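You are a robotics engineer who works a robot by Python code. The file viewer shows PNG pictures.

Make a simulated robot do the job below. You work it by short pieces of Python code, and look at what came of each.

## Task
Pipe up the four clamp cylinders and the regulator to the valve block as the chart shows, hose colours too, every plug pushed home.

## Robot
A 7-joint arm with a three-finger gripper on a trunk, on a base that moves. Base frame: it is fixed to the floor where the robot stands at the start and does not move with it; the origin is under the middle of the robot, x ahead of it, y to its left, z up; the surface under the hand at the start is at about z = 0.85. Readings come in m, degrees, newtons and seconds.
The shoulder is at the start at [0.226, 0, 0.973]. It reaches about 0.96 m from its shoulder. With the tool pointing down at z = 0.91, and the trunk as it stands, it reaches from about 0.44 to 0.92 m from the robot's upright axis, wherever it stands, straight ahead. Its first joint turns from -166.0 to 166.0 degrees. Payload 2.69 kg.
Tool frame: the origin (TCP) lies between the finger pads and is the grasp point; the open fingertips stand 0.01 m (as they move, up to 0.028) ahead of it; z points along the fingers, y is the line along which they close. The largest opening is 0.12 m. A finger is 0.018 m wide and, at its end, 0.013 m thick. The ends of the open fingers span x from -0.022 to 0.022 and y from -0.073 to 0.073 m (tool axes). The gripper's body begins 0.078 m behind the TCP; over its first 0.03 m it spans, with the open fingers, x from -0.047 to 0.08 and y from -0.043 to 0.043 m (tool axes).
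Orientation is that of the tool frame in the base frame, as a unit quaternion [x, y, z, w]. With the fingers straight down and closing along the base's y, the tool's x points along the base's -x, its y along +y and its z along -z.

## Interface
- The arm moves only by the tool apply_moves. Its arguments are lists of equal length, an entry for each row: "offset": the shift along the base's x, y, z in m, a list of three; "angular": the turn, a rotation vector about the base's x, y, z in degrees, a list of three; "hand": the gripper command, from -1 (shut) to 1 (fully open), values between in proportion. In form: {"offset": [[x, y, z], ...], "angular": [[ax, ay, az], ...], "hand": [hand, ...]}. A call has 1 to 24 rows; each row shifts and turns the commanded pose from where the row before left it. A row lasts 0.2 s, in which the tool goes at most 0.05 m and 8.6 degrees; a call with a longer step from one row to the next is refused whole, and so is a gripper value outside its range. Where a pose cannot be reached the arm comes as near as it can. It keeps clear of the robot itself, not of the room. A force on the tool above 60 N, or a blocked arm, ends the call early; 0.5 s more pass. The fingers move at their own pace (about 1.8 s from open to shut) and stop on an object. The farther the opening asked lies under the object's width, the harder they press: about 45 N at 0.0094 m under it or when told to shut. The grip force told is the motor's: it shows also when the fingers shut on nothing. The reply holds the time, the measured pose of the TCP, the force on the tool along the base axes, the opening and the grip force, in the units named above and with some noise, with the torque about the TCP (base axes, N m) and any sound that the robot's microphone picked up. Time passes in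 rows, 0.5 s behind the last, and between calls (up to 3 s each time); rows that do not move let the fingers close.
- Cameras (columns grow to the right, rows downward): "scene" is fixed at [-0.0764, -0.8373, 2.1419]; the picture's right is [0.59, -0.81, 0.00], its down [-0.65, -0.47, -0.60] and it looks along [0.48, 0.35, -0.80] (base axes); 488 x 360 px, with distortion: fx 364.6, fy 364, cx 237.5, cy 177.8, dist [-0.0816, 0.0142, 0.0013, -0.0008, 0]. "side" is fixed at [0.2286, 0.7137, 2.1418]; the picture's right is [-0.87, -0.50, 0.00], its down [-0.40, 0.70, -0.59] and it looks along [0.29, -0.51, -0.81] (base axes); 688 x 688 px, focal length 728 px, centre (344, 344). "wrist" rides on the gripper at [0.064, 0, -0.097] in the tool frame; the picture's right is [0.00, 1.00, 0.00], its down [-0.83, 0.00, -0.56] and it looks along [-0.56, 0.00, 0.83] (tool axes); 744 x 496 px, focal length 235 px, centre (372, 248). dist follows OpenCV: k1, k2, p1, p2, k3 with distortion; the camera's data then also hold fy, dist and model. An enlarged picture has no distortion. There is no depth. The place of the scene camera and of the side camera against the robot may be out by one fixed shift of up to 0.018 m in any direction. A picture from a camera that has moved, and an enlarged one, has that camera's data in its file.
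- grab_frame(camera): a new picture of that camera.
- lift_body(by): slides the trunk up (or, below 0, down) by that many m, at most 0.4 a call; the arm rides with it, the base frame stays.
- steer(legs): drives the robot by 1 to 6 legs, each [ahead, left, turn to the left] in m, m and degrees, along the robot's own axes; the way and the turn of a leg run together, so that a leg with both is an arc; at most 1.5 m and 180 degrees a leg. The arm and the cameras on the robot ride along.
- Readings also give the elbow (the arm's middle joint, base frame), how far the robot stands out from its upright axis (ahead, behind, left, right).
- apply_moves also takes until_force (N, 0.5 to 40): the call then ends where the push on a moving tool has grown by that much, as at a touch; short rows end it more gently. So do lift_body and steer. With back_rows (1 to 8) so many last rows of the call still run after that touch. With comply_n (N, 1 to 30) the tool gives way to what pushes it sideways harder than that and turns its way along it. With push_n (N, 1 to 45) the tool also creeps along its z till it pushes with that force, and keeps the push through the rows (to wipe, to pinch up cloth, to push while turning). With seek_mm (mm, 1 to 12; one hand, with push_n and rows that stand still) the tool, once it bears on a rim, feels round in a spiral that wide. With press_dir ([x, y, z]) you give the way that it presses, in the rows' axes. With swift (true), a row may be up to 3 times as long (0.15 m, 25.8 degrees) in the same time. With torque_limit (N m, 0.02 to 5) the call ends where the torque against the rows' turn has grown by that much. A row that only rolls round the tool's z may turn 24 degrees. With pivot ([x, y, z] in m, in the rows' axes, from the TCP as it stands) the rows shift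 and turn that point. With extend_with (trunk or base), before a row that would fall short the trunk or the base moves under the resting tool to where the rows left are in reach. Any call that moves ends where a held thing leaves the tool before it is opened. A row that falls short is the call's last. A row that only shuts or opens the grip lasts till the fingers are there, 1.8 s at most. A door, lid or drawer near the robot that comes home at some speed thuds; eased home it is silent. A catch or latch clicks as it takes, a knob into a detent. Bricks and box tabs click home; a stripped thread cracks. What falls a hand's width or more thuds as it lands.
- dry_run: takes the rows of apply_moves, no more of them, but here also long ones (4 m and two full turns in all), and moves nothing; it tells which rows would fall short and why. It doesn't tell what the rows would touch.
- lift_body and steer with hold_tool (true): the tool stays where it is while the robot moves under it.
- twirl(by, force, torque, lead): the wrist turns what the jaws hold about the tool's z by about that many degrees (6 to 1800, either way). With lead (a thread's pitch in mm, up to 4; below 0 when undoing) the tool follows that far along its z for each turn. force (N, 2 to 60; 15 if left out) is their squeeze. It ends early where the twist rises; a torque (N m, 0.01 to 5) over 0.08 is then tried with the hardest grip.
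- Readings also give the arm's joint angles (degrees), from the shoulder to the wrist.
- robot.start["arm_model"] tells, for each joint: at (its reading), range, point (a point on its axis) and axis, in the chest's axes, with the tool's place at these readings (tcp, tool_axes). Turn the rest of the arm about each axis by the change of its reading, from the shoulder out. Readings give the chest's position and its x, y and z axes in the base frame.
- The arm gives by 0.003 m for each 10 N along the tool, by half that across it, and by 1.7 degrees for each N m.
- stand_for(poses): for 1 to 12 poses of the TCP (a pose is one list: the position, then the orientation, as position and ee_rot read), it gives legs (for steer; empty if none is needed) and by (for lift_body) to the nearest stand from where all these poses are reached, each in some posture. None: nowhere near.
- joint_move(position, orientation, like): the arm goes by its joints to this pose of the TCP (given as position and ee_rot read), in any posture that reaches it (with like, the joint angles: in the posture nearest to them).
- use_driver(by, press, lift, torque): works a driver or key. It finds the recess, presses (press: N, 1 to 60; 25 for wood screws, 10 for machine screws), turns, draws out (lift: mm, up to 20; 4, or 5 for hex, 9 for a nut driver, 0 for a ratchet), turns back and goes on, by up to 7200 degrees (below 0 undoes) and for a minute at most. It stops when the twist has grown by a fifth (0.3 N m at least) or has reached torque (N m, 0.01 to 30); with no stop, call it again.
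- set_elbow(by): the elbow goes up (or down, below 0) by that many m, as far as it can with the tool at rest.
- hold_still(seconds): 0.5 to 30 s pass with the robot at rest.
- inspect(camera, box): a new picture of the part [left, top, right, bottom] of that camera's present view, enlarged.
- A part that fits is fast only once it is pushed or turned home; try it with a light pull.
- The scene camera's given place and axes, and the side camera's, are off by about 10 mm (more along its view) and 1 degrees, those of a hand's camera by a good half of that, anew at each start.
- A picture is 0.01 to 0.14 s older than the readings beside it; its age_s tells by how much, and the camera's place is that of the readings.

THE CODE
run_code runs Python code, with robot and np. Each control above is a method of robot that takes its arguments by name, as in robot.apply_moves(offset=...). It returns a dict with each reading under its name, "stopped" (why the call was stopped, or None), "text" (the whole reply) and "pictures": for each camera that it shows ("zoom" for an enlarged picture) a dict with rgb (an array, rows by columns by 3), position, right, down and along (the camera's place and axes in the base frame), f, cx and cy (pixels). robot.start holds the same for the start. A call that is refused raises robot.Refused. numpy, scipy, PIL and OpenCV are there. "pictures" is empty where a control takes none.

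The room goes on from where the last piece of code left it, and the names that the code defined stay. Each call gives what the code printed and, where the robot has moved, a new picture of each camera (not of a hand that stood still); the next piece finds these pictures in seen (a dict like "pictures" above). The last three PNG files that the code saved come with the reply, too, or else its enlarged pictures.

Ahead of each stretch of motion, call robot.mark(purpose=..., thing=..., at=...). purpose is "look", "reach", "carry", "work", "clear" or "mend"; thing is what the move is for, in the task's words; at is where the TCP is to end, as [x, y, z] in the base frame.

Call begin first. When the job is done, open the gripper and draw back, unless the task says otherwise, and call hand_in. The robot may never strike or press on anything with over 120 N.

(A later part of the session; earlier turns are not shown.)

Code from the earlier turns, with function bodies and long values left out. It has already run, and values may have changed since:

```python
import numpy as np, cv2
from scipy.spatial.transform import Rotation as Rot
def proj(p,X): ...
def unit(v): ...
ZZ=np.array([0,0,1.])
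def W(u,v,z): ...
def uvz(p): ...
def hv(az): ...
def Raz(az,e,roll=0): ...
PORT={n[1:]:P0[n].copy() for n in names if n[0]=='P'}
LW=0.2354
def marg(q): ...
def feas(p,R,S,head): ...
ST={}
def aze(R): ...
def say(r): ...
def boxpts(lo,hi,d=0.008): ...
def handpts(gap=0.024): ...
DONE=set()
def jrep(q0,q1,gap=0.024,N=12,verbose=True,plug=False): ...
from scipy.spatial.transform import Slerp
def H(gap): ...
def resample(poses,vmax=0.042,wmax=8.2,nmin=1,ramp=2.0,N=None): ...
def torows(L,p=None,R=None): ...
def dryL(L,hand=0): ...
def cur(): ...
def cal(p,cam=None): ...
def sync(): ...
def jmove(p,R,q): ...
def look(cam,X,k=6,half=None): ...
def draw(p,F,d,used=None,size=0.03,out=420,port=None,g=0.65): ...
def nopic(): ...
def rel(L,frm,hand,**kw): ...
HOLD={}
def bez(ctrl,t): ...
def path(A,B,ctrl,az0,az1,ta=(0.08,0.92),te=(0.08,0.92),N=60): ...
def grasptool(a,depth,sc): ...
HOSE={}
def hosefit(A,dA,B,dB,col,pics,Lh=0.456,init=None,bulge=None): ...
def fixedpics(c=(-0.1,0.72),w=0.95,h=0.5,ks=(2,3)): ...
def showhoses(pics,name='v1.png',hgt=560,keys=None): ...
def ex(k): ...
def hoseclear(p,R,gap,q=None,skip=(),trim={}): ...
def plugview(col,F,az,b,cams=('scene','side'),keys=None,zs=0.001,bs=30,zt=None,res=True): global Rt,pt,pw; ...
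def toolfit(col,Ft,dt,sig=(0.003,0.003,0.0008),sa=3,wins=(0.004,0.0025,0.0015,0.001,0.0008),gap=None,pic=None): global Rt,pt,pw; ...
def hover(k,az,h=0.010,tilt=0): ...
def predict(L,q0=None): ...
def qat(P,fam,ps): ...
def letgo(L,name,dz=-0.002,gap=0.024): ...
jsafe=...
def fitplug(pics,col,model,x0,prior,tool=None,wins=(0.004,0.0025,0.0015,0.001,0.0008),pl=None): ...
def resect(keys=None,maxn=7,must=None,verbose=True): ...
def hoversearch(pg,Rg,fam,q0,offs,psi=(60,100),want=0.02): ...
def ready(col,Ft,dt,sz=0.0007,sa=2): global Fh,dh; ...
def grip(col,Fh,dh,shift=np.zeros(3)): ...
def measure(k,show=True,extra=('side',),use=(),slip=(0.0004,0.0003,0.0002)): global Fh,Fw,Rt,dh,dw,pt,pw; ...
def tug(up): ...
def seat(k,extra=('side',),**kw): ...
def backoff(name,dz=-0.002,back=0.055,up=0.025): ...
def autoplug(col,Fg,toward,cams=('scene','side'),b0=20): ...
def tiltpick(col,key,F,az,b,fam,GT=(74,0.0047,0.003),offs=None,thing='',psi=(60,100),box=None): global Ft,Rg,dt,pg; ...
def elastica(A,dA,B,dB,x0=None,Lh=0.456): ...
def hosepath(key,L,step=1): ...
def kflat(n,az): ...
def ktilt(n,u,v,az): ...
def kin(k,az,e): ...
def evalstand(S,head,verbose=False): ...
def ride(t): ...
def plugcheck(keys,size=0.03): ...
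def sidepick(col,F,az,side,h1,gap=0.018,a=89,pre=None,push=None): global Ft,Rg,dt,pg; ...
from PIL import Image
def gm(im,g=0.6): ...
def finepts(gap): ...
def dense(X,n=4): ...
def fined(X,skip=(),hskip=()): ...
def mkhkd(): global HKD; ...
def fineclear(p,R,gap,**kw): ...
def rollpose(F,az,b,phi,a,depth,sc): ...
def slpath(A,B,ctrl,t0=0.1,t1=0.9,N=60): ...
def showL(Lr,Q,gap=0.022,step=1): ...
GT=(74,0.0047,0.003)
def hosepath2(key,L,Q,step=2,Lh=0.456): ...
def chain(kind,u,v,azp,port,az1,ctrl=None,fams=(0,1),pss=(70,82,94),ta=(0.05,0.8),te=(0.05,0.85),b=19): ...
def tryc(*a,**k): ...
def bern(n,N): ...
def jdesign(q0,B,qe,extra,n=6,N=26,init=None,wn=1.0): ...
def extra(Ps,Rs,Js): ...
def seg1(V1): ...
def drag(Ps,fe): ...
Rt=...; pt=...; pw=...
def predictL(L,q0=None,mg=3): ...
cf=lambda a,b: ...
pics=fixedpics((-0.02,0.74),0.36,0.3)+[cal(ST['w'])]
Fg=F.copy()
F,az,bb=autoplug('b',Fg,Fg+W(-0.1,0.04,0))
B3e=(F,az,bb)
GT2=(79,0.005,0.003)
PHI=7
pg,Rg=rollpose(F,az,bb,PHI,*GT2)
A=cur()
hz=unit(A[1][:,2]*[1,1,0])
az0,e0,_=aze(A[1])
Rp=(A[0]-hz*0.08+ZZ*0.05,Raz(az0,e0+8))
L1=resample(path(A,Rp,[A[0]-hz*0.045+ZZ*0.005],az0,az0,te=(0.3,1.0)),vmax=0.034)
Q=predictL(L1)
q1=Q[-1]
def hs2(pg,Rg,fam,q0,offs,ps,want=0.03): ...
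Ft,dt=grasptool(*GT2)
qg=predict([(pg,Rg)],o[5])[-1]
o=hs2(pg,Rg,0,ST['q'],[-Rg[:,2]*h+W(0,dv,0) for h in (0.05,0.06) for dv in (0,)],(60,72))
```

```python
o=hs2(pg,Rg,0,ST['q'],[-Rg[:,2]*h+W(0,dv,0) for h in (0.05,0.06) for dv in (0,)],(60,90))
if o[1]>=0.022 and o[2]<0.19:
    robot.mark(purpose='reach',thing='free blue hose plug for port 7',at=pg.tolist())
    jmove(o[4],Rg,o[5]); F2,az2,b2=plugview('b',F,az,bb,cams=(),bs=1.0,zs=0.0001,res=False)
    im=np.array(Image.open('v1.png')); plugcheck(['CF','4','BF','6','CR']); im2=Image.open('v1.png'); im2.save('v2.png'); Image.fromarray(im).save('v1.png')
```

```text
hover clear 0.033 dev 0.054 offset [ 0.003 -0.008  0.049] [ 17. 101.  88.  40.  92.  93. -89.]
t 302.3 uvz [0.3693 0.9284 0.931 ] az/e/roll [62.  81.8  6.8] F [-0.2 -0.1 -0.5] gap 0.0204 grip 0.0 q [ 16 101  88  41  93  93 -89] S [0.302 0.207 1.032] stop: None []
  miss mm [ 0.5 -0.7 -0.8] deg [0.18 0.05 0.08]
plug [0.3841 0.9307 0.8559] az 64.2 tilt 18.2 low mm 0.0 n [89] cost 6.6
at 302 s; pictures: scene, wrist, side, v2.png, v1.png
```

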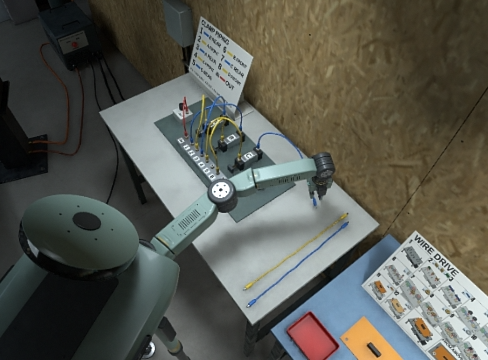

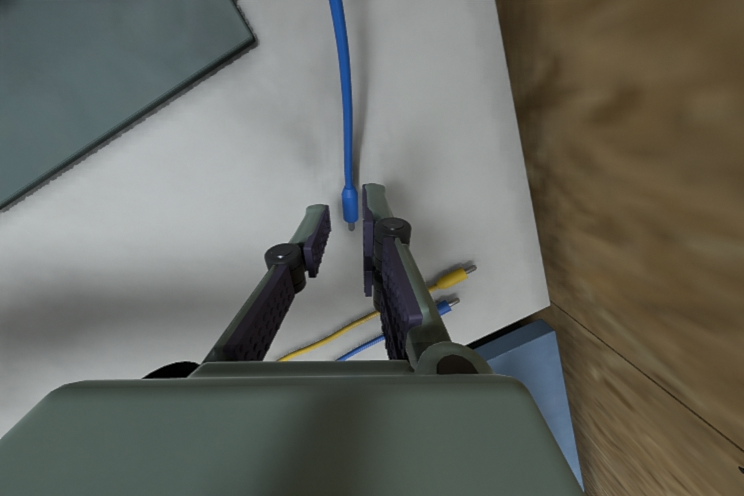

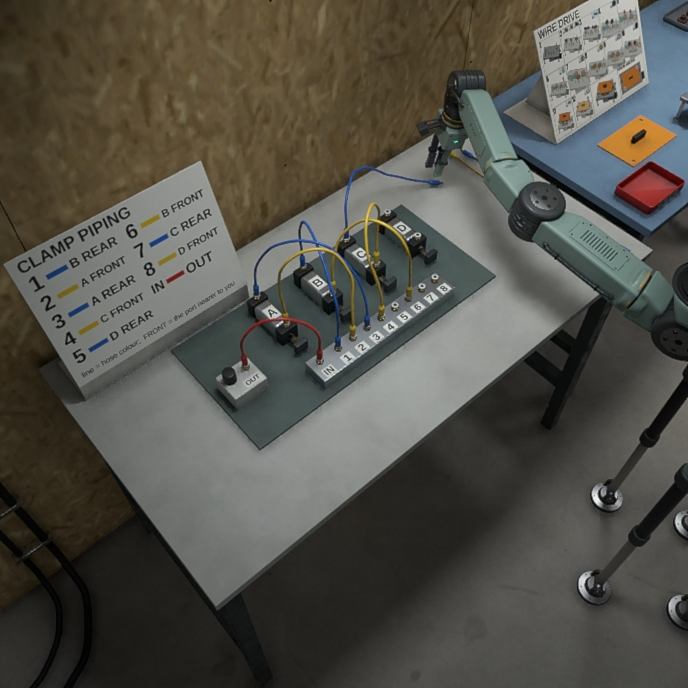

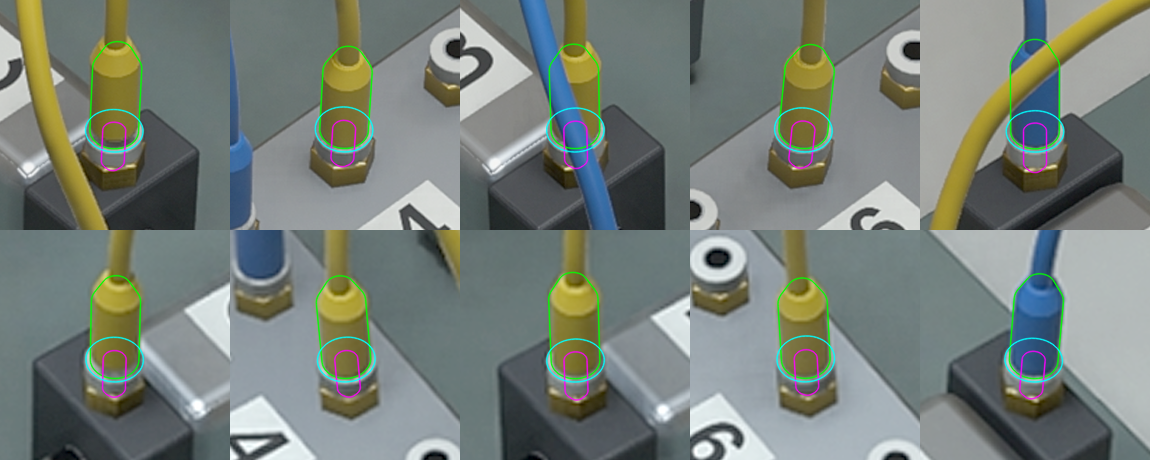

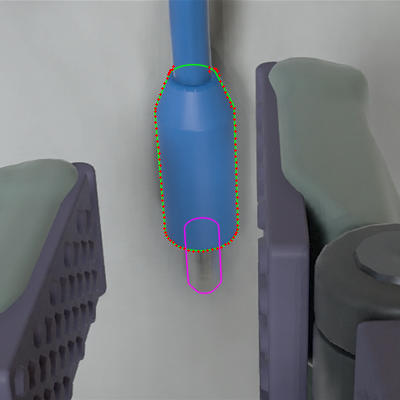

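```python
def bigcheck(keys,size=0.022,out=300,cams=('side','scene'),name='v1.png'):
    ims=[]
    for k in keys:
        col=[]
        for c in cams:
            p=look(c,PORT[k]+ZZ*0.012); X=PORT[k]+ZZ*0.008; cc=proj(p,X)[0]; sc=p['f']/((X-p['position'])@p['along']); s=out/(2*size*sc); o_=cc-size*sc
            im=cv2.warpAffine(p['rgb'],np.array([[s,0,(.5-o_[0])*s-.5],[0,s,(.5-o_[1])*s-.5]]),(out,out),flags=cv2.INTER_CUBIC); im=gm(im,0.6).copy(); cv2.putText(im,k,(4,20),0,0.7,(255,255,255),2); col.append(im)
        ims.append(np.vstack(col))
    Image.fromarray(np.hstack(ims)).save(name)
bigcheck(['CF','BF','AF','CR','BR'],name='v1.png'); bigcheck(['4','6','IN','OUT','AR'],name='v2.png')
def seatfit(k,col):
    ps=[look(c,PORT[k]+ZZ*0.012) for c in ('side','scene')]
    mod=lambda x:(PORT[k]+x[:3],-ZZ)
    x,us,s=fitplug(ps,col,mod,np.zeros(3),lambda x:x/[0.001,0.001,0.01],wins=(0.004,0.0025,0.0015,0.001))
    return (uvz(x)*1000).round(1),[len(u) for u in us]
COL={'1':'b','BR':'b','2':'y','AF':'y','3':'b','AR':'b','IN':'r','OUT':'r','4':'y','CF':'y','6':'y','BF':'y','CR':'b','7':'b','5':'b','DR':'b','8':'y','DF':'y'}
for k in COL:
    if k in DONE: print(k,seatfit(k,COL[k]))
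```

```text
1 (array([ 0. , -0.2,  0.6]), [73, 79])
BR (array([0. , 0. , 0.5]), [85, 76])
2 (array([0.1, 0.4, 0.4]), [73, 78])
AF (array([0.2, 0.3, 0.4]), [62, 48])
3 (array([0.1, 0.3, 0.4]), [72, 76])
AR (array([ 0.5, -0.2,  0.3]), [76, 83])
IN (array([ 0.1, -0.4,  0.6]), [71, 84])
OUT (array([ 0.1, -0.1,  0.5]), [71, 84])
4 (array([-0. ,  0.2,  0.3]), [74, 78])
CF (array([-0.3,  0.3,  3.2]), [79, 78])
6 (array([-0.3, -0. ,  1. ]), [75, 76])
BF (array([0.4, 0.1, 1.9]), [45, 80])
CR (array([ 0., -0.,  1.]), [62, 78])
at 302 s; pictures: v1.png, v2.png
```

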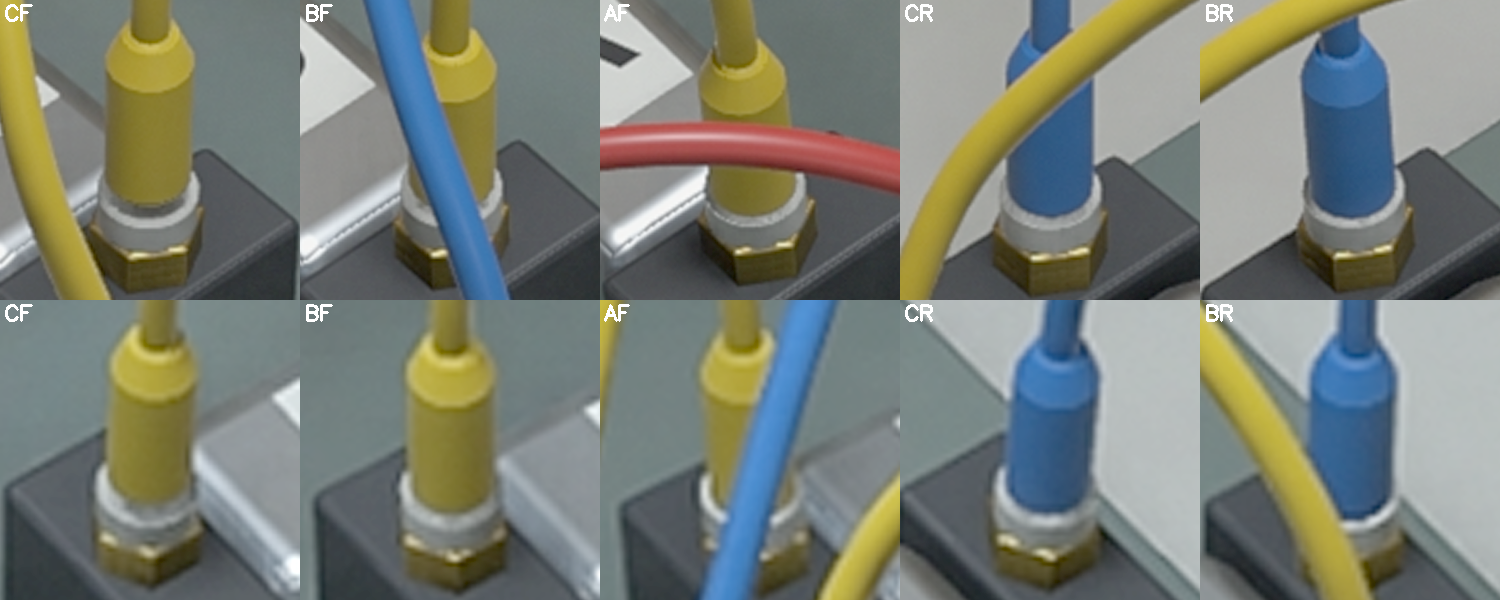

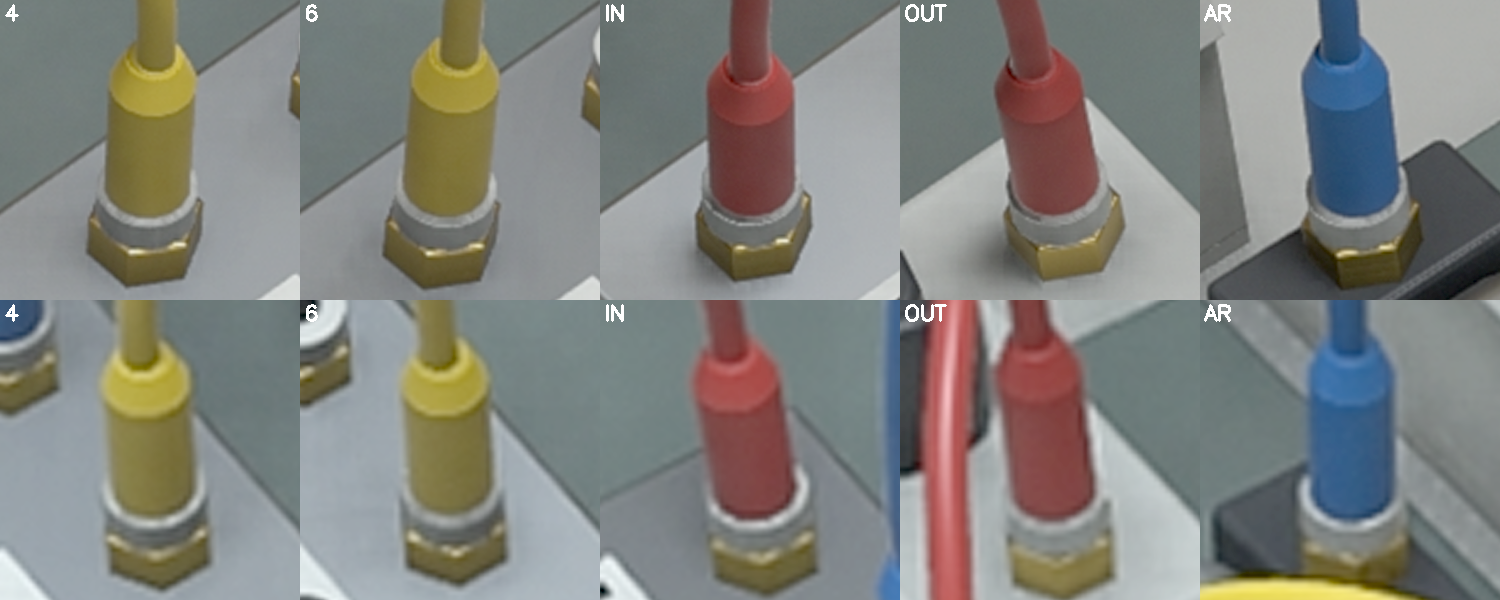

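```python
B3e=(F2,az2,b2)
Ft,dt=grasptool(*GT)
def seatpose(k,az,proud,a=74,depth=0.0047,sc=0.003):
    Ft,dt=grasptool(a,depth,sc); R=Raz(az,90-a); return PORT[k]+ZZ*proud-R@Ft,R
def allfine(p,R,gap,skip=()):
    out={k:fined(X@R.T+p,skip=skip) for k,X in finepts(gap).items() if k in ('fprox','tprox')}
    hp={'body':boxpts((-0.027,-0.043,-0.137),(0.027,0.043,-0.078),0.004),'box':boxpts((-0.047,-0.02,-0.137),(-0.027,0.02,-0.09),0.004),'cam':boxpts((0.03,-0.018,-0.13),(0.088,0.028,-0.08),0.004),'neck':handpts(gap)['neck']}
    out.update({k:fined(X@R.T+p,skip=skip) for k,X in hp.items()}); return {k:(float(v[0]),v[1]) for k,v in out.items()}
pC=seatpose('CF',54,0.003); print(allfine(*pC,0.02,skip=('CF',)))
for a_ in (74,68):
    for az_ in (64,66,68,70):
        pB=seatpose('BF',az_,0.0015,a_); print(a_,az_,allfine(*pB,0.02,skip=('BF',)),qat(pB,0,64)[0].round())
```

```text
{'fprox': (15.5, 'h4'), 'tprox': (18.3, 'h4'), 'body': (39.4, 'pDF'), 'box': (33.0, 'p8'), 'cam': (69.0, 'h4'), 'neck': (65.8, 'p8')}
74 64 {'fprox': (13.6, 'h6'), 'tprox': (17.7, 'h6'), 'body': (1.9, 'h6'), 'box': (22.2, 'p6'), 'cam': (25.1, 'h4'), 'neck': (11.3, 'h6')} [ -37.  108.  109.  101.  149.   86. -111.]
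74 66 {'fprox': (13.6, 'h6'), 'tprox': (17.7, 'h6'), 'body': (6.0, 'h6'), 'box': (26.4, 'pCF'), 'cam': (21.2, 'h4'), 'neck': (16.2, 'h6')} [ -36.  108.  109.  100.  148.   88. -111.]
74 68 {'fprox': (13.6, 'h6'), 'tprox': (17.7, 'h6'), 'body': (2.9, 'h4'), 'box': (22.2, 'pCF'), 'cam': (17.1, 'h4'), 'neck': (21.4, 'h6')} [ -35.  108.  109.   98.  147.   90. -112.]
74 70 {'fprox': (13.5, 'h6'), 'tprox': (17.7, 'h6'), 'body': (-1.5, 'h4'), 'box': (17.9, 'pCF'), 'cam': (13.2, 'h4'), 'neck': (26.6, 'h6')} [ -33.  108.  109.   97.  146.   91. -112.]
68 64 {'fprox': (9.2, 'h6'), 'tprox': (14.2, 'h6'), 'body': (4.8, 'h6'), 'box': (23.1, 'h6'), 'cam': (21.9, 'h4'), 'neck': (15.2, 'h6')} [ -38.  110.  107.   99.  141.   83. -108.]
68 66 {'fprox': (9.2, 'h6'), 'tprox': (14.2, 'h6'), 'body': (7.4, 'h4'), 'box': (26.4, 'pCF'), 'cam': (19.4, 'h4'), 'neck': (19.7, 'h6')} [ -37.  110.  107.   98.  140.   84. -108.]
68 68 {'fprox': (9.2, 'h6'), 'tprox': (14.2, 'h6'), 'body': (3.3, 'h4'), 'box': (22.3, 'pCF'), 'cam': (17.1, 'h4'), 'neck': (24.4, 'h6')} [ -35.  110.  107.   97.  140.   86. -109.]
68 70 {'fprox': (9.2, 'h6'), 'tprox': (14.2, 'h6'), 'body': (-0.7, 'h4'), 'box': (18.1, 'pCF'), 'cam': (15.4, 'h4'), 'neck': (21.8, 'h4')} [ -34.  109.  108.   95.  139.   88. -109.]
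at 302 s; pictures: none, as the robot has not moved
```

```python
pC=seatpose('CF',58,0.003); print(allfine(*pC,0.02,skip=('CF',)))
o=hoversearch(pC[0],pC[1],0,ST['q'],[-pC[1][:,2]*h+ZZ*dz for h in (0.045,0.06,0.075) for dz in (0.0,0.015,0.03)],psi=(52,70),want=0.022)
c=jsafe(o[5],N=40); print(c)
if c>0.018 and o[2]<0.19:
    robot.mark(purpose='mend',thing='press yellow hose plug fully home in C FRONT',at=pC[0].tolist())
    jmove(o[4],pC[1],o[5])
    resect(maxn=5); Fs=PORT['CF']+ZZ*0.003
    Fh,dh,u=toolfit('y',pC[1].T@(Fs-ST['p']),dt,sig=(0.002,0.002,0.001),sa=0.5)
    print(uvz(pt+Rt@Fh-PORT['CF'])*1000)
    Image.fromarray(draw(pw,pt+Rt@Fh,Rt@dh,u,out=420,port=PORT['CF'])).save('v1.png')
```

```text
{'fprox': (15.4, 'h4'), 'tprox': (18.3, 'h4'), 'body': (35.8, 'pDF'), 'box': (34.6, 'blk16'), 'cam': (68.8, 'h4'), 'neck': (64.6, 'blk16')}
hover clear 0.022 dev 0.049 offset [ 0.037 -0.023  0.042] [ -30.  110.   99.  117.  143.  104. -113.]
0.020527912178207798
t 305.2 uvz [0.0885 0.762  0.9923] az/e/roll [58.  15.8 -0.1] F [ 0.2 -0.3 -0.1] gap 0.0204 grip 0.1 q [ -30  110   98  117  144  105 -112] S [0.302 0.208 1.032] stop: None []
  miss mm [ 0.5  0.2 -0. ] deg [0.03 0.23 0.04]
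resect ['DR', '5'] E [ 0.8  2.6 -0.3 -0.8  0.7  1.6] res 0.4
in tool mm [-52.3  -1.1  79.1] pitch 15.9 yaw -0.9 n 78 cost 6.7
[-1.99701799  0.42885269  5.18743317]
at 305 s; pictures: scene, wrist, side, v1.png
```

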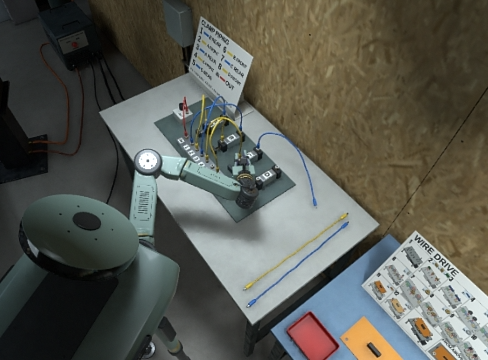

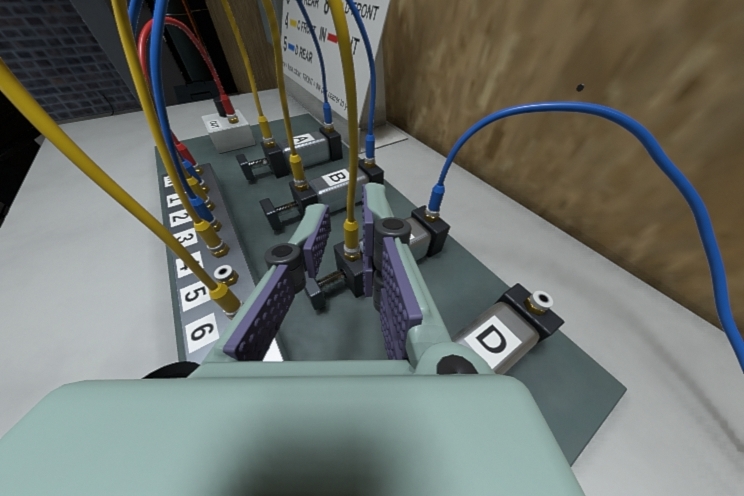

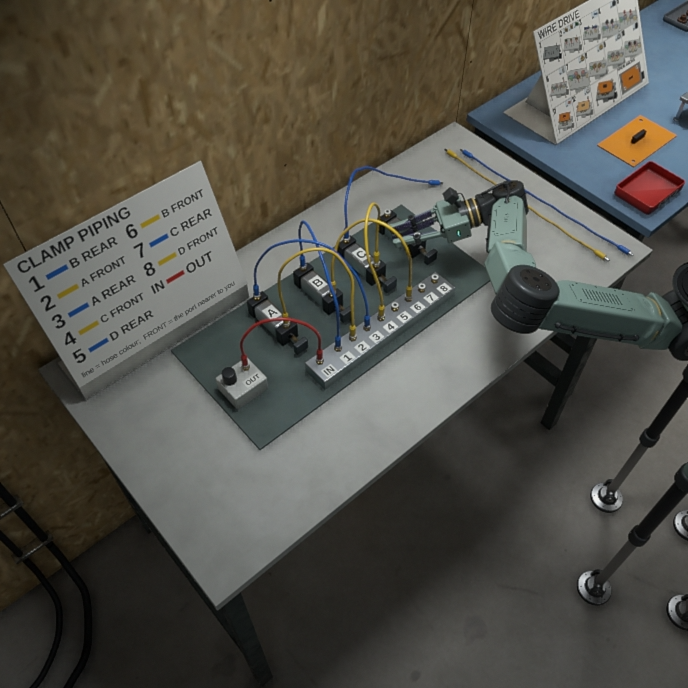

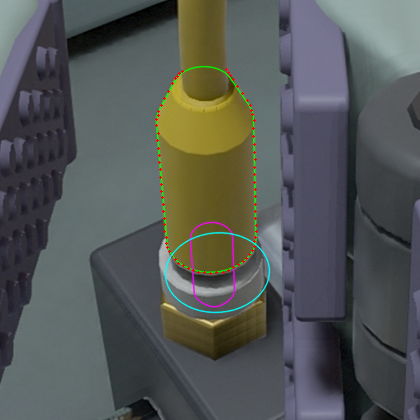

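```python
Fs=PORT['CF']+W(-0.0013,0.0,0.0043); Rg=pC[1]; pg=Fs-Rg@Ft
P=[(bez([pt,pg-Rg[:,2]*0.04+ZZ*0.005,pg-Rg[:,2]*0.02,pg],t),Slerp([0,1],Rot.from_matrix([Rt,Rg]))(t).as_matrix()) for t in np.linspace(0,1,30)]
L=resample(P,vmax=0.014,wmax=6,ramp=2.5); r=rel(L,(pt,Rt),H(0.020))
ready('y',Ft,dt,sz=0.001,sa=1)
ps_=[look(c,PORT['CF']+ZZ*0.01) for c in ('side',)]
Image.fromarray(np.hstack([draw(p,pt+Rt@Fh,Rt@dh,None,out=420,size=0.03) for p in [pw]+ps_])).save('v1.png')
```

```text
t 307.3 uvz [0.0504 0.7854 0.9495] az/e/roll [58.2 15.9 -0.1] F [-0.9 -0.4  0.2] gap 0.0204 grip 0.2 q [ -31  106  104  112  150   99 -112] S [0.302 0.208 1.032] stop: None ["joints allow a turn about the tool's z of: [300.0, -70.0]"]
in tool mm [-24.6  -0.5  25. ] pitch 15.5 yaw -1.1 n 77 cost 4.5
wanted [-24.9   0.   24.1]
at 307 s; pictures: scene, wrist, side, v1.png
```

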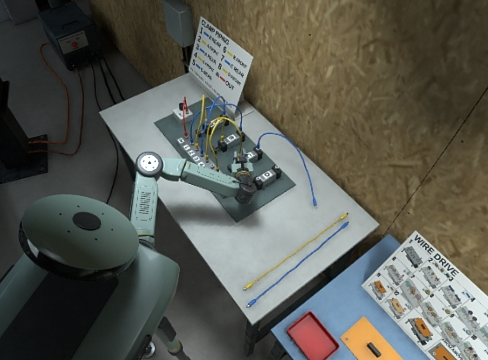

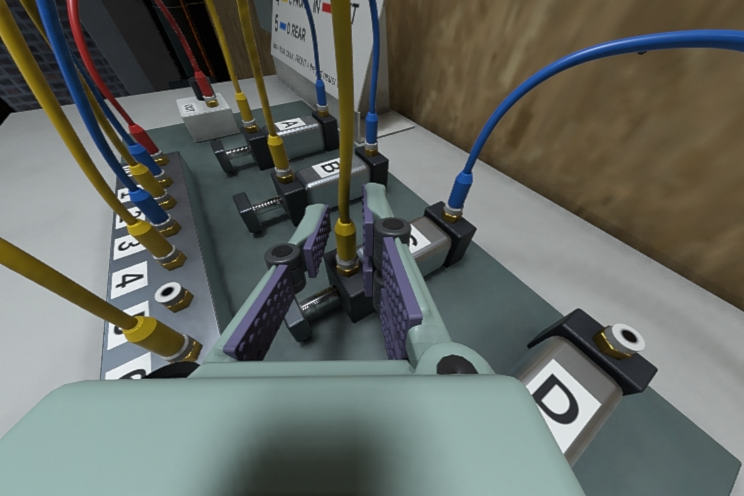

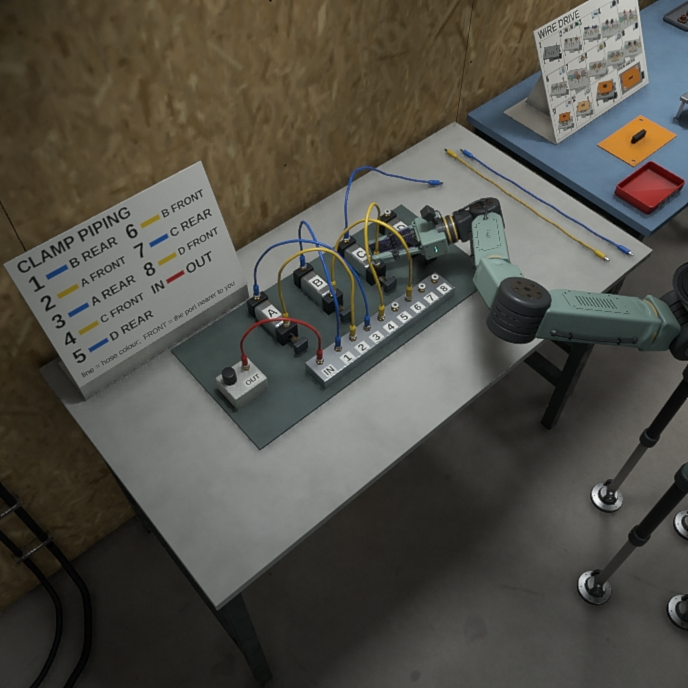

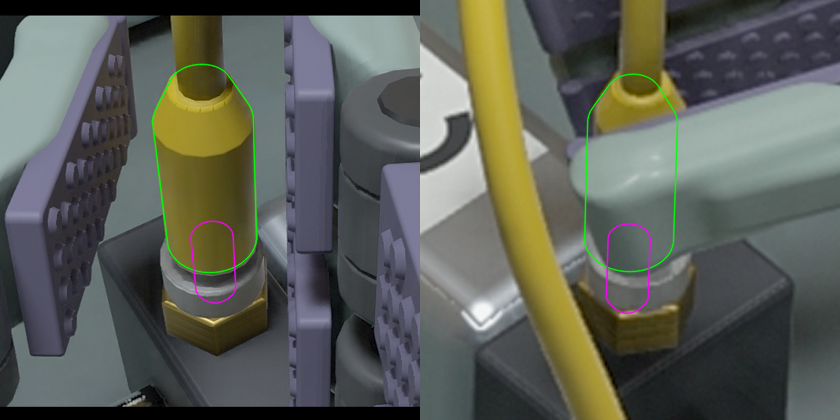

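```python
HOLD.pop('x',None); r=grip('y',Fh,dh,shift=np.array([0.0003,-0.0003,0.0007]))
def push(depth,force=20,step=0.0016):
    n=int(np.ceil(depth/step)); offs=[[0,0,-depth/n]]*n+[[0,0,0]]*2
    r=say(robot.apply_moves(offset=offs,angular=[[0,0,0]]*len(offs),hand=[-1]*len(offs),until_force=force)); sync(); return r
r=push(0.016,20)
measure('CF',extra=('side','scene'))
```

```text
t 308.6 uvz [0.0501 0.7851 0.9495] az/e/roll [58.1 15.8  0.1] F [ 0.1  0.7 -0.1] gap 0.0128 grip 44.9 q [ -31  106  104  112  150   99 -112] S [0.302 0.208 1.032] stop: None ['mean force: [-0.03, 0.15, 0.24]', "joints allow a turn about the tool's z of: [300.0, -70.0]"]
in tool mm [-24.2  -0.1  24.4] pitch 15.3 yaw -1.1 n 45 cost 4.5
t 311.2 uvz [0.0497 0.7837 0.9463] az/e/roll [58.  15.3  0.2] F [ 0.3 -0.7  4.5] gap 0.0128 grip 44.8 q [ -31  106  104  112  151   99 -113] S [0.302 0.207 1.032] stop: stopped in row 10: the force on the tool changed by as much as was asked; the commanded pose now lies on the row's line, as far along as the tool got ["joints allow a turn about the tool's z of: [300.0, -70.0]", "stopped in row 10: the force on the tool changed by as much as was asked; the commanded pose now lies on the row's line, as far along as the tool got"]
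resect ['DR', '5'] E [ 0.8  2.5 -1.1 -0.7  0.5  0.1] res 0.1
slip mm [0.   0.02 0.02] pitch 15.3 yaw -1.5 n [45]
tool [0.0524 0.7843 0.9468] [57.9 15.4  0.3] tip-port [  0.3  -0.3 -12.5] face-port [ 0.4 -0.   0.7] dir [-0.01  -0.018 -1.   ]
at 311 s; pictures: scene, wrist, side, v1.png
```

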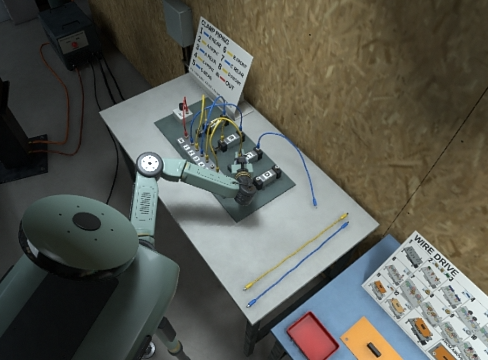

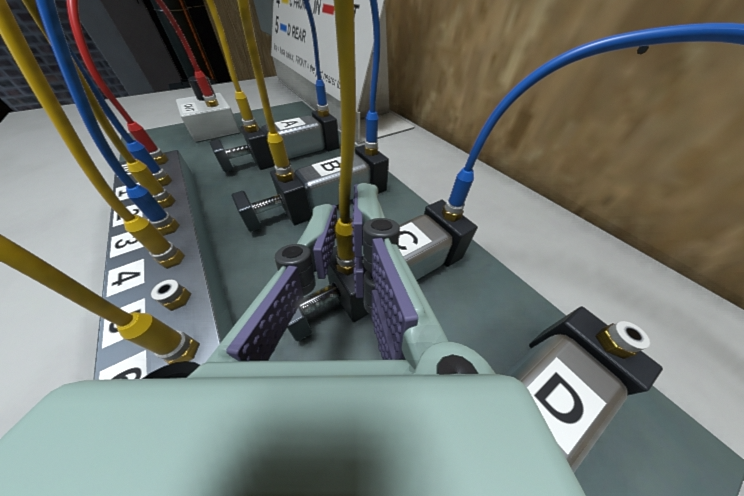

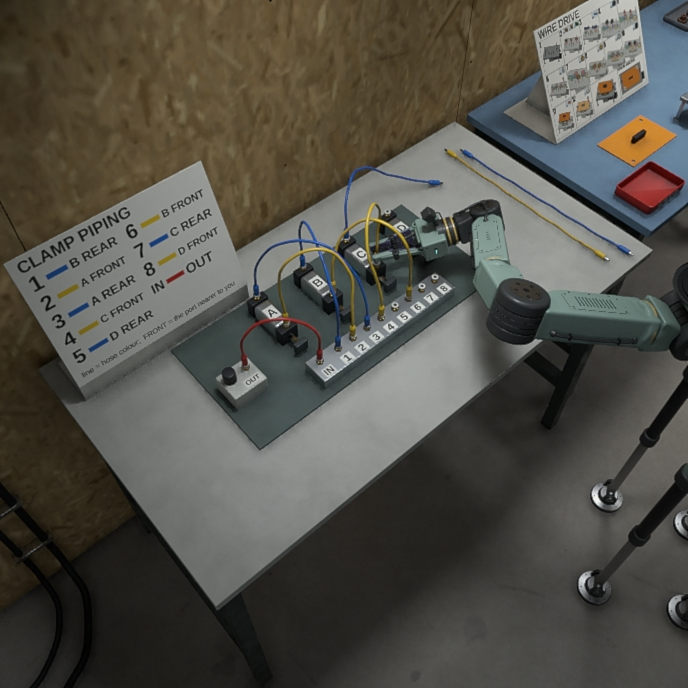

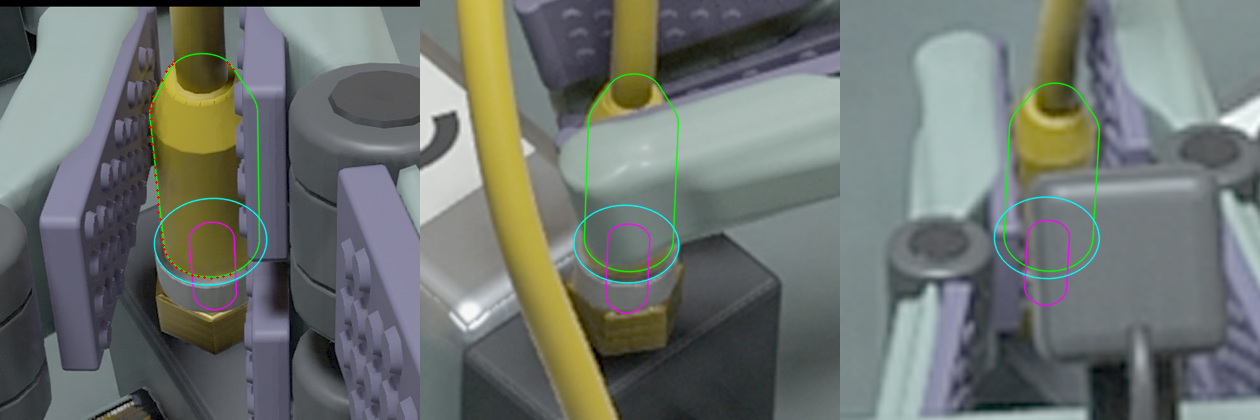

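```python
r=tug(0.003); measure('CF',extra=('side',))
```

```text
t 312.1 uvz [0.049  0.784  0.9466] az/e/roll [58.  16.5  0.2] F [3.3 0.9 1.2] gap 0.0128 grip 45.1 q [ -31  106  104  112  150   98 -112] S [0.302 0.208 1.032] stop: None ['mean force: [0.82, -2.31, -0.08]', "joints allow a turn about the tool's z of: [300.0, -70.0]"]
resect ['DR', '5'] E [ 0.9  2.  -1.  -0.6  0.6  0.4] res 0.2
slip mm [0.03 0.05 0.02] pitch 15.2 yaw -1.6 n [46]
tool [0.0517 0.7847 0.9472] [57.8 16.6  0.3] tip-port [  0.4  -0.4 -12.5] face-port [0.3 0.1 0.7] dir [ 0.009 -0.032 -0.999]
at 312 s; pictures: scene, wrist, side, v1.png
```

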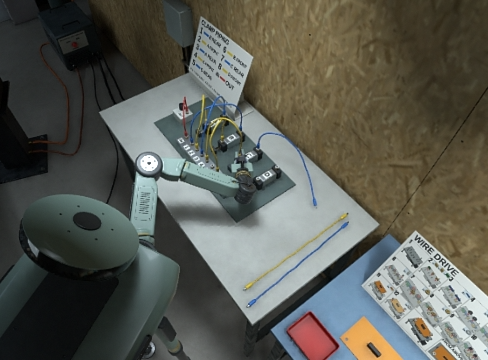

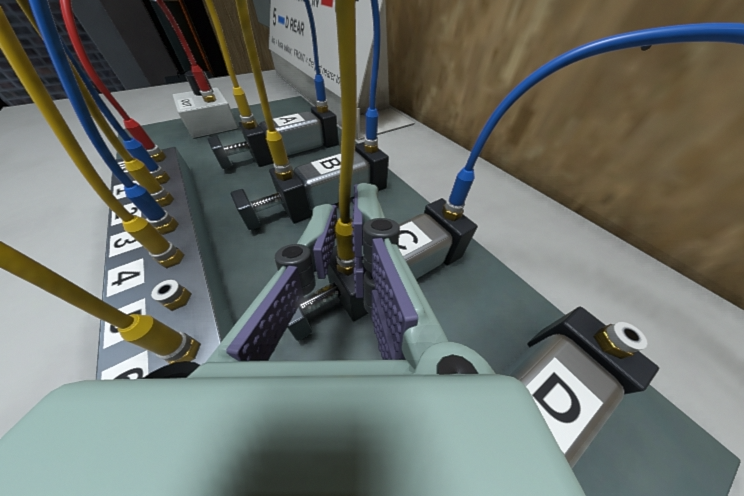

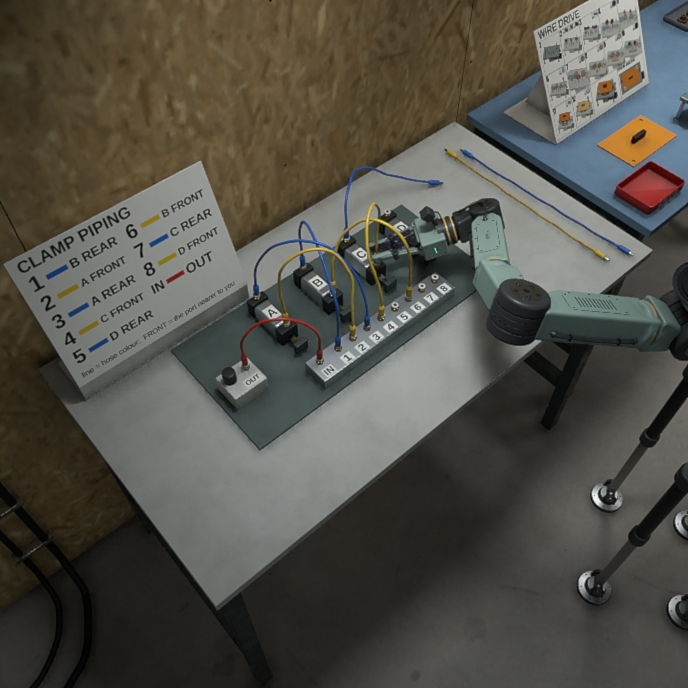

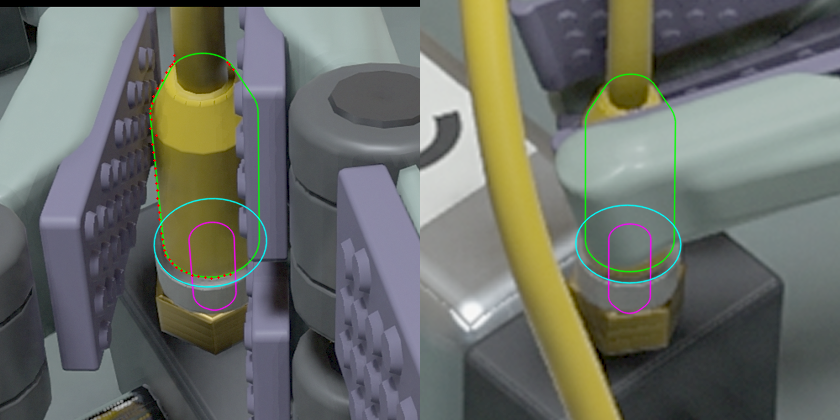

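```python
pB=seatpose('BF',66,0.002,72); Ft,dt=grasptool(72,0.0047,0.003)
A=cur(); hz=unit(A[1][:,2]*[1,1,0]); hb=hv(66); ph=pB[0]-hb*0.04+ZZ*0.004
P=slpath(A,(ph,pB[1]),[A[0]-hz*0.07+ZZ*0.003,pB[0]-hb*0.24+ZZ*0.012-np.cross(hb,ZZ)*0.012,pB[0]-hb*0.16+ZZ*0.008,pB[0]-hb*0.10+ZZ*0.006],0.1,0.5)
L=resample(P,vmax=0.025); Q=predictL(L)
for (p,R),q in zip(L,Q):
    c=allfine(p,R,0.020); c.update({k:(float(v[0]),v[1]) for k,v in fineclear(p,R,0.020).items()}); k=min(c,key=lambda k:c[k][0]); print(uvz(p).round(3),np.round(aze(R)),q.round().astype(int),k,c[k],hoseclear(p,R,0.02,q))
print(dryL(L)); nopic()
```

```text
[0.054 0.781 0.947] [58. 17.  0.] [ -31  106  103  113  149   99 -112] fp (1.7, 'pCF') (5, 'fing', '4')
[0.068 0.77  0.948] [58. 17.  0.] [ -31  106  103  115  149  102 -114] fh (5.0, 'h4') (6, 'fing', '4')
[0.084 0.754 0.95 ] [59. 17.  0.] [ -30  106  102  118  147  106 -115] fh (24.9, 'h4') (25, 'fing', '4')
[0.097 0.735 0.953] [61. 17.  0.] [ -30  106  101  121  145  111 -117] fp (39.9, 'blk12') (45, 'fing', '4')
[0.087 0.719 0.957] [66. 18.  0.] [ -29  109  102  120  139  112 -121] th (31.3, 'p6') (32, 'fing', '6')
[0.065 0.725 0.957] [66. 18.  0.] [ -32  110  103  119  140  109 -120] tprox (24.7, 'h6') (25, 'fing', '6')
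[0.043 0.733 0.956] [66. 18.  0.] [ -33  110  103  117  141  106 -118] tprox (17.0, 'h6') (19, 'fing', '6')
[0.021 0.742 0.956] [66. 18.  0.] [ -34  110  104  114  142  102 -116] tprox (17.0, 'h6') (18, 'fing', '6')
[0.    0.752 0.955] [66. 18.  0.] [ -35  110  105  112  143   99 -115] fprox (15.6, 'pCF') (19, 'fing', '6')
[-0.021  0.762  0.954] [66. 18.  0.] [ -36  109  105  109  144   96 -113] body (5.7, 'h6') (6, 'body', '6')
[-0.037  0.769  0.954] [66. 18.  0.] [ -36  109  106  106  145   94 -112] body (5.8, 'h6') (6, 'body', '6')
[-0.042  0.771  0.953] [66. 18.  0.] [ -36  109  106  105  145   93 -112] body (5.6, 'h6') (7, 'body', '6')
every row is in reach
at 312 s; pictures: scene, wrist, side, n.png
```

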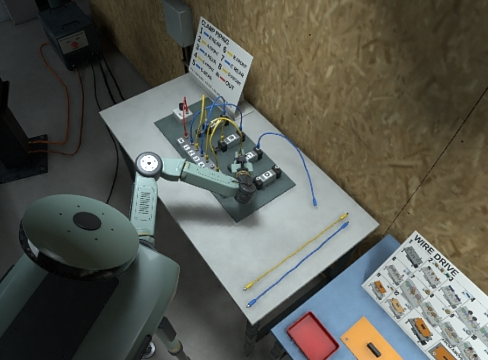

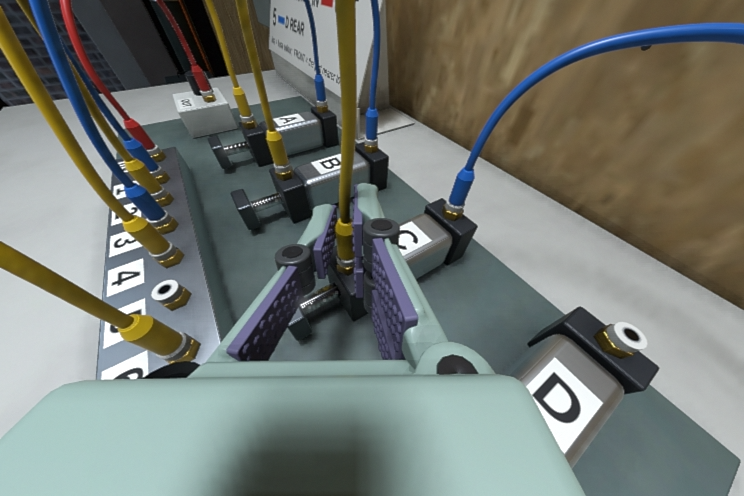

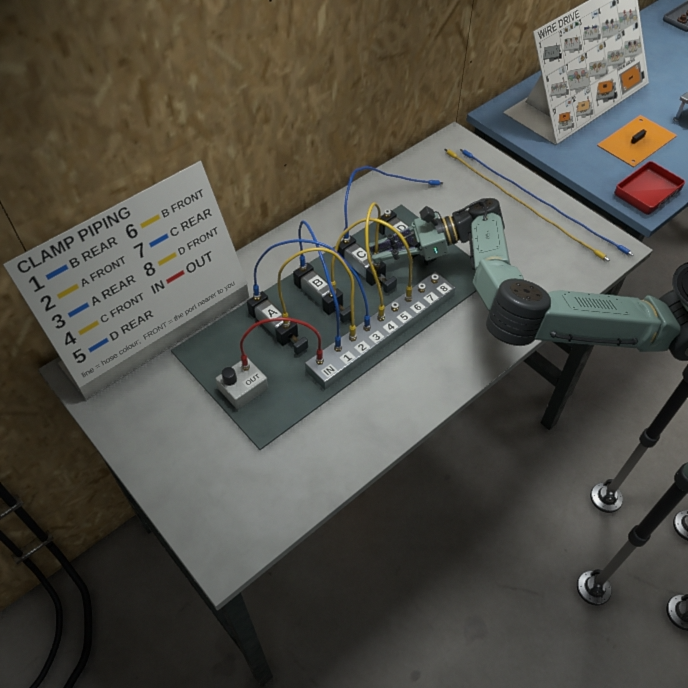

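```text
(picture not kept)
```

```python
P=slpath(A,(ph,pB[1]),[A[0]-hz*0.07+ZZ*0.003,pB[0]-hb*0.225+ZZ*0.012-np.cross(hb,ZZ)*0.014,pB[0]-hb*0.16+ZZ*0.008,pB[0]-hb*0.10+ZZ*0.006],0.3,0.7)
L=resample(P,vmax=0.025); Q=predictL(L); print(Q[:,5].round())
wc=[]
for (p,R),q in zip(L,Q):
    c=allfine(p,R,0.020); c.update({k:(float(v[0]),v[1]) for k,v in fineclear(p,R,0.020).items()}); wc.append(min(v[0] for v in c.values()))
print(wc)
if min(wc[2:])>3.5:
    robot.mark(purpose='mend',thing='press yellow hose plug fully home in B FRONT',at=pB[0].tolist())
    off,ang=torows(L); off=[[0,0,0]]+off; ang=[[0,0,0]]+ang
    r=say(robot.apply_moves(offset=off,angular=ang,hand=[H(0.020)]*len(off))); sync()
    ST['E']=np.zeros(6); Fs=PORT['BF']+ZZ*0.002
    Fh,dh,u=toolfit('y',ST['R'].T@(Fs-ST['p']),dt,sig=(0.002,0.002,0.001),sa=0.5)
    print(uvz(pt+Rt@Fh-PORT['BF'])*1000)
    Image.fromarray(draw(pw,pt+Rt@Fh,Rt@dh,u,out=420,port=PORT['BF'])).save('v1.png')
```

```text
[100. 102. 106. 109. 110. 108. 105. 102.  98.  96.  95.]
[1.7, 5.7, 27.8, 39.2, 27.7, 17.1, 16.8, 15.7, 6.1, 5.7, 5.6]
t 315.2 uvz [-0.0433  0.7716  0.9536] az/e/roll [66.  17.5 -0.4] F [-0.  -0.2  0.2] gap 0.02 grip 0.0 q [ -36  108  106  105  146   93 -111] S [0.302 0.208 1.032] stop: None ["joints allow a turn about the tool's z of: [290.0, -80.0]"]
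in tool mm [-17.3  -0.   64.3] pitch 18.0 yaw -0.3 n 83 cost 6.0
[-1.71024915  0.07149804  1.44905173]
at 315 s; pictures: scene, wrist, side, v1.png
```

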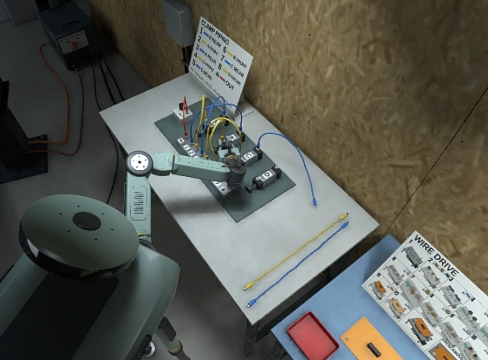

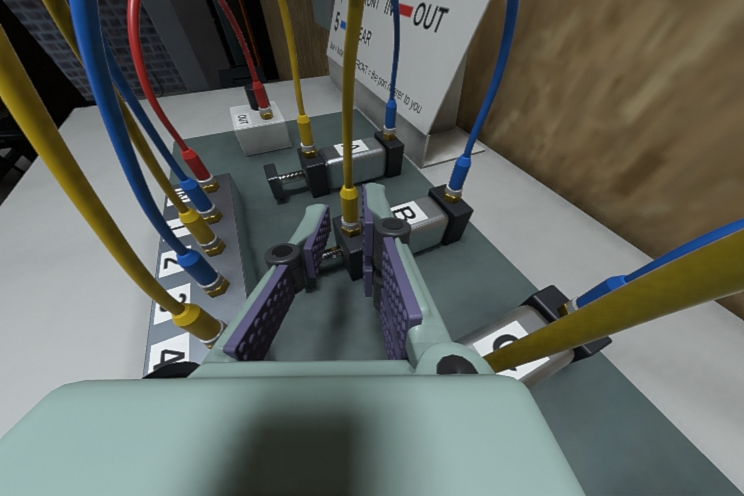

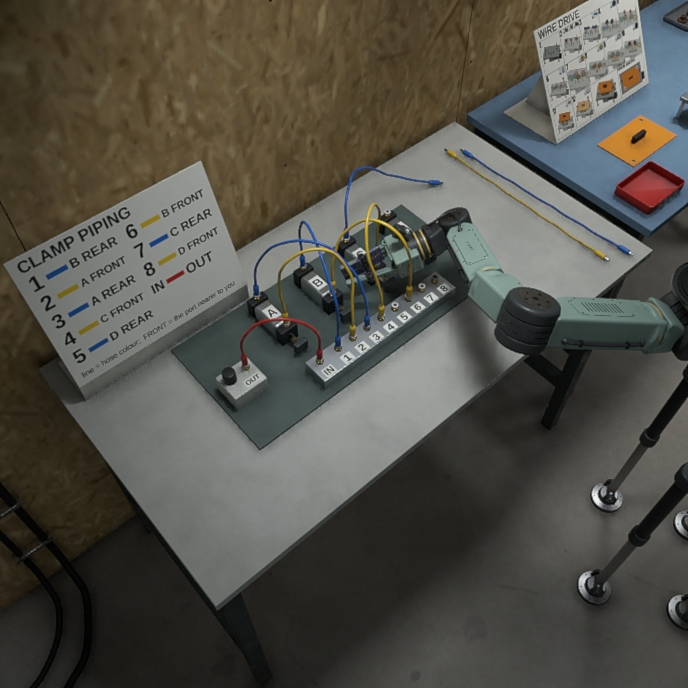

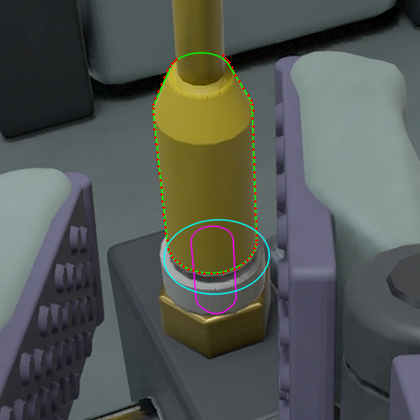

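```python
Fs=pt+Rt@Fh; Rg=pB[1]; pg=Fs-Rg@Ft
P=[(pt+(pg-pt)*t,Slerp([0,1],Rot.from_matrix([Rt,Rg]))(t).as_matrix()) for t in np.linspace(0,1,30)]
L=resample(P,vmax=0.012,wmax=6,ramp=2.5); r=rel(L,(pt,Rt),H(0.020))
ready('y',Ft,dt,sz=0.001,sa=1)
```

```text
t 316.6 uvz [-0.0788  0.7882  0.9503] az/e/roll [65.9 17.8 -0.3] F [ 0.3  0.2 -0.2] gap 0.02 grip 0.1 q [ -36  107  107   99  147   88 -109] S [0.302 0.206 1.033] stop: None ["joints allow a turn about the tool's z of: [290.0, -80.0]"]
in tool mm [-25.8  -1.1  26.2] pitch 18.9 yaw -0.4 n 73 cost 5.4
wanted [-24.9   0.   24.2]
at 317 s; pictures: scene, wrist, side, v1.png
```

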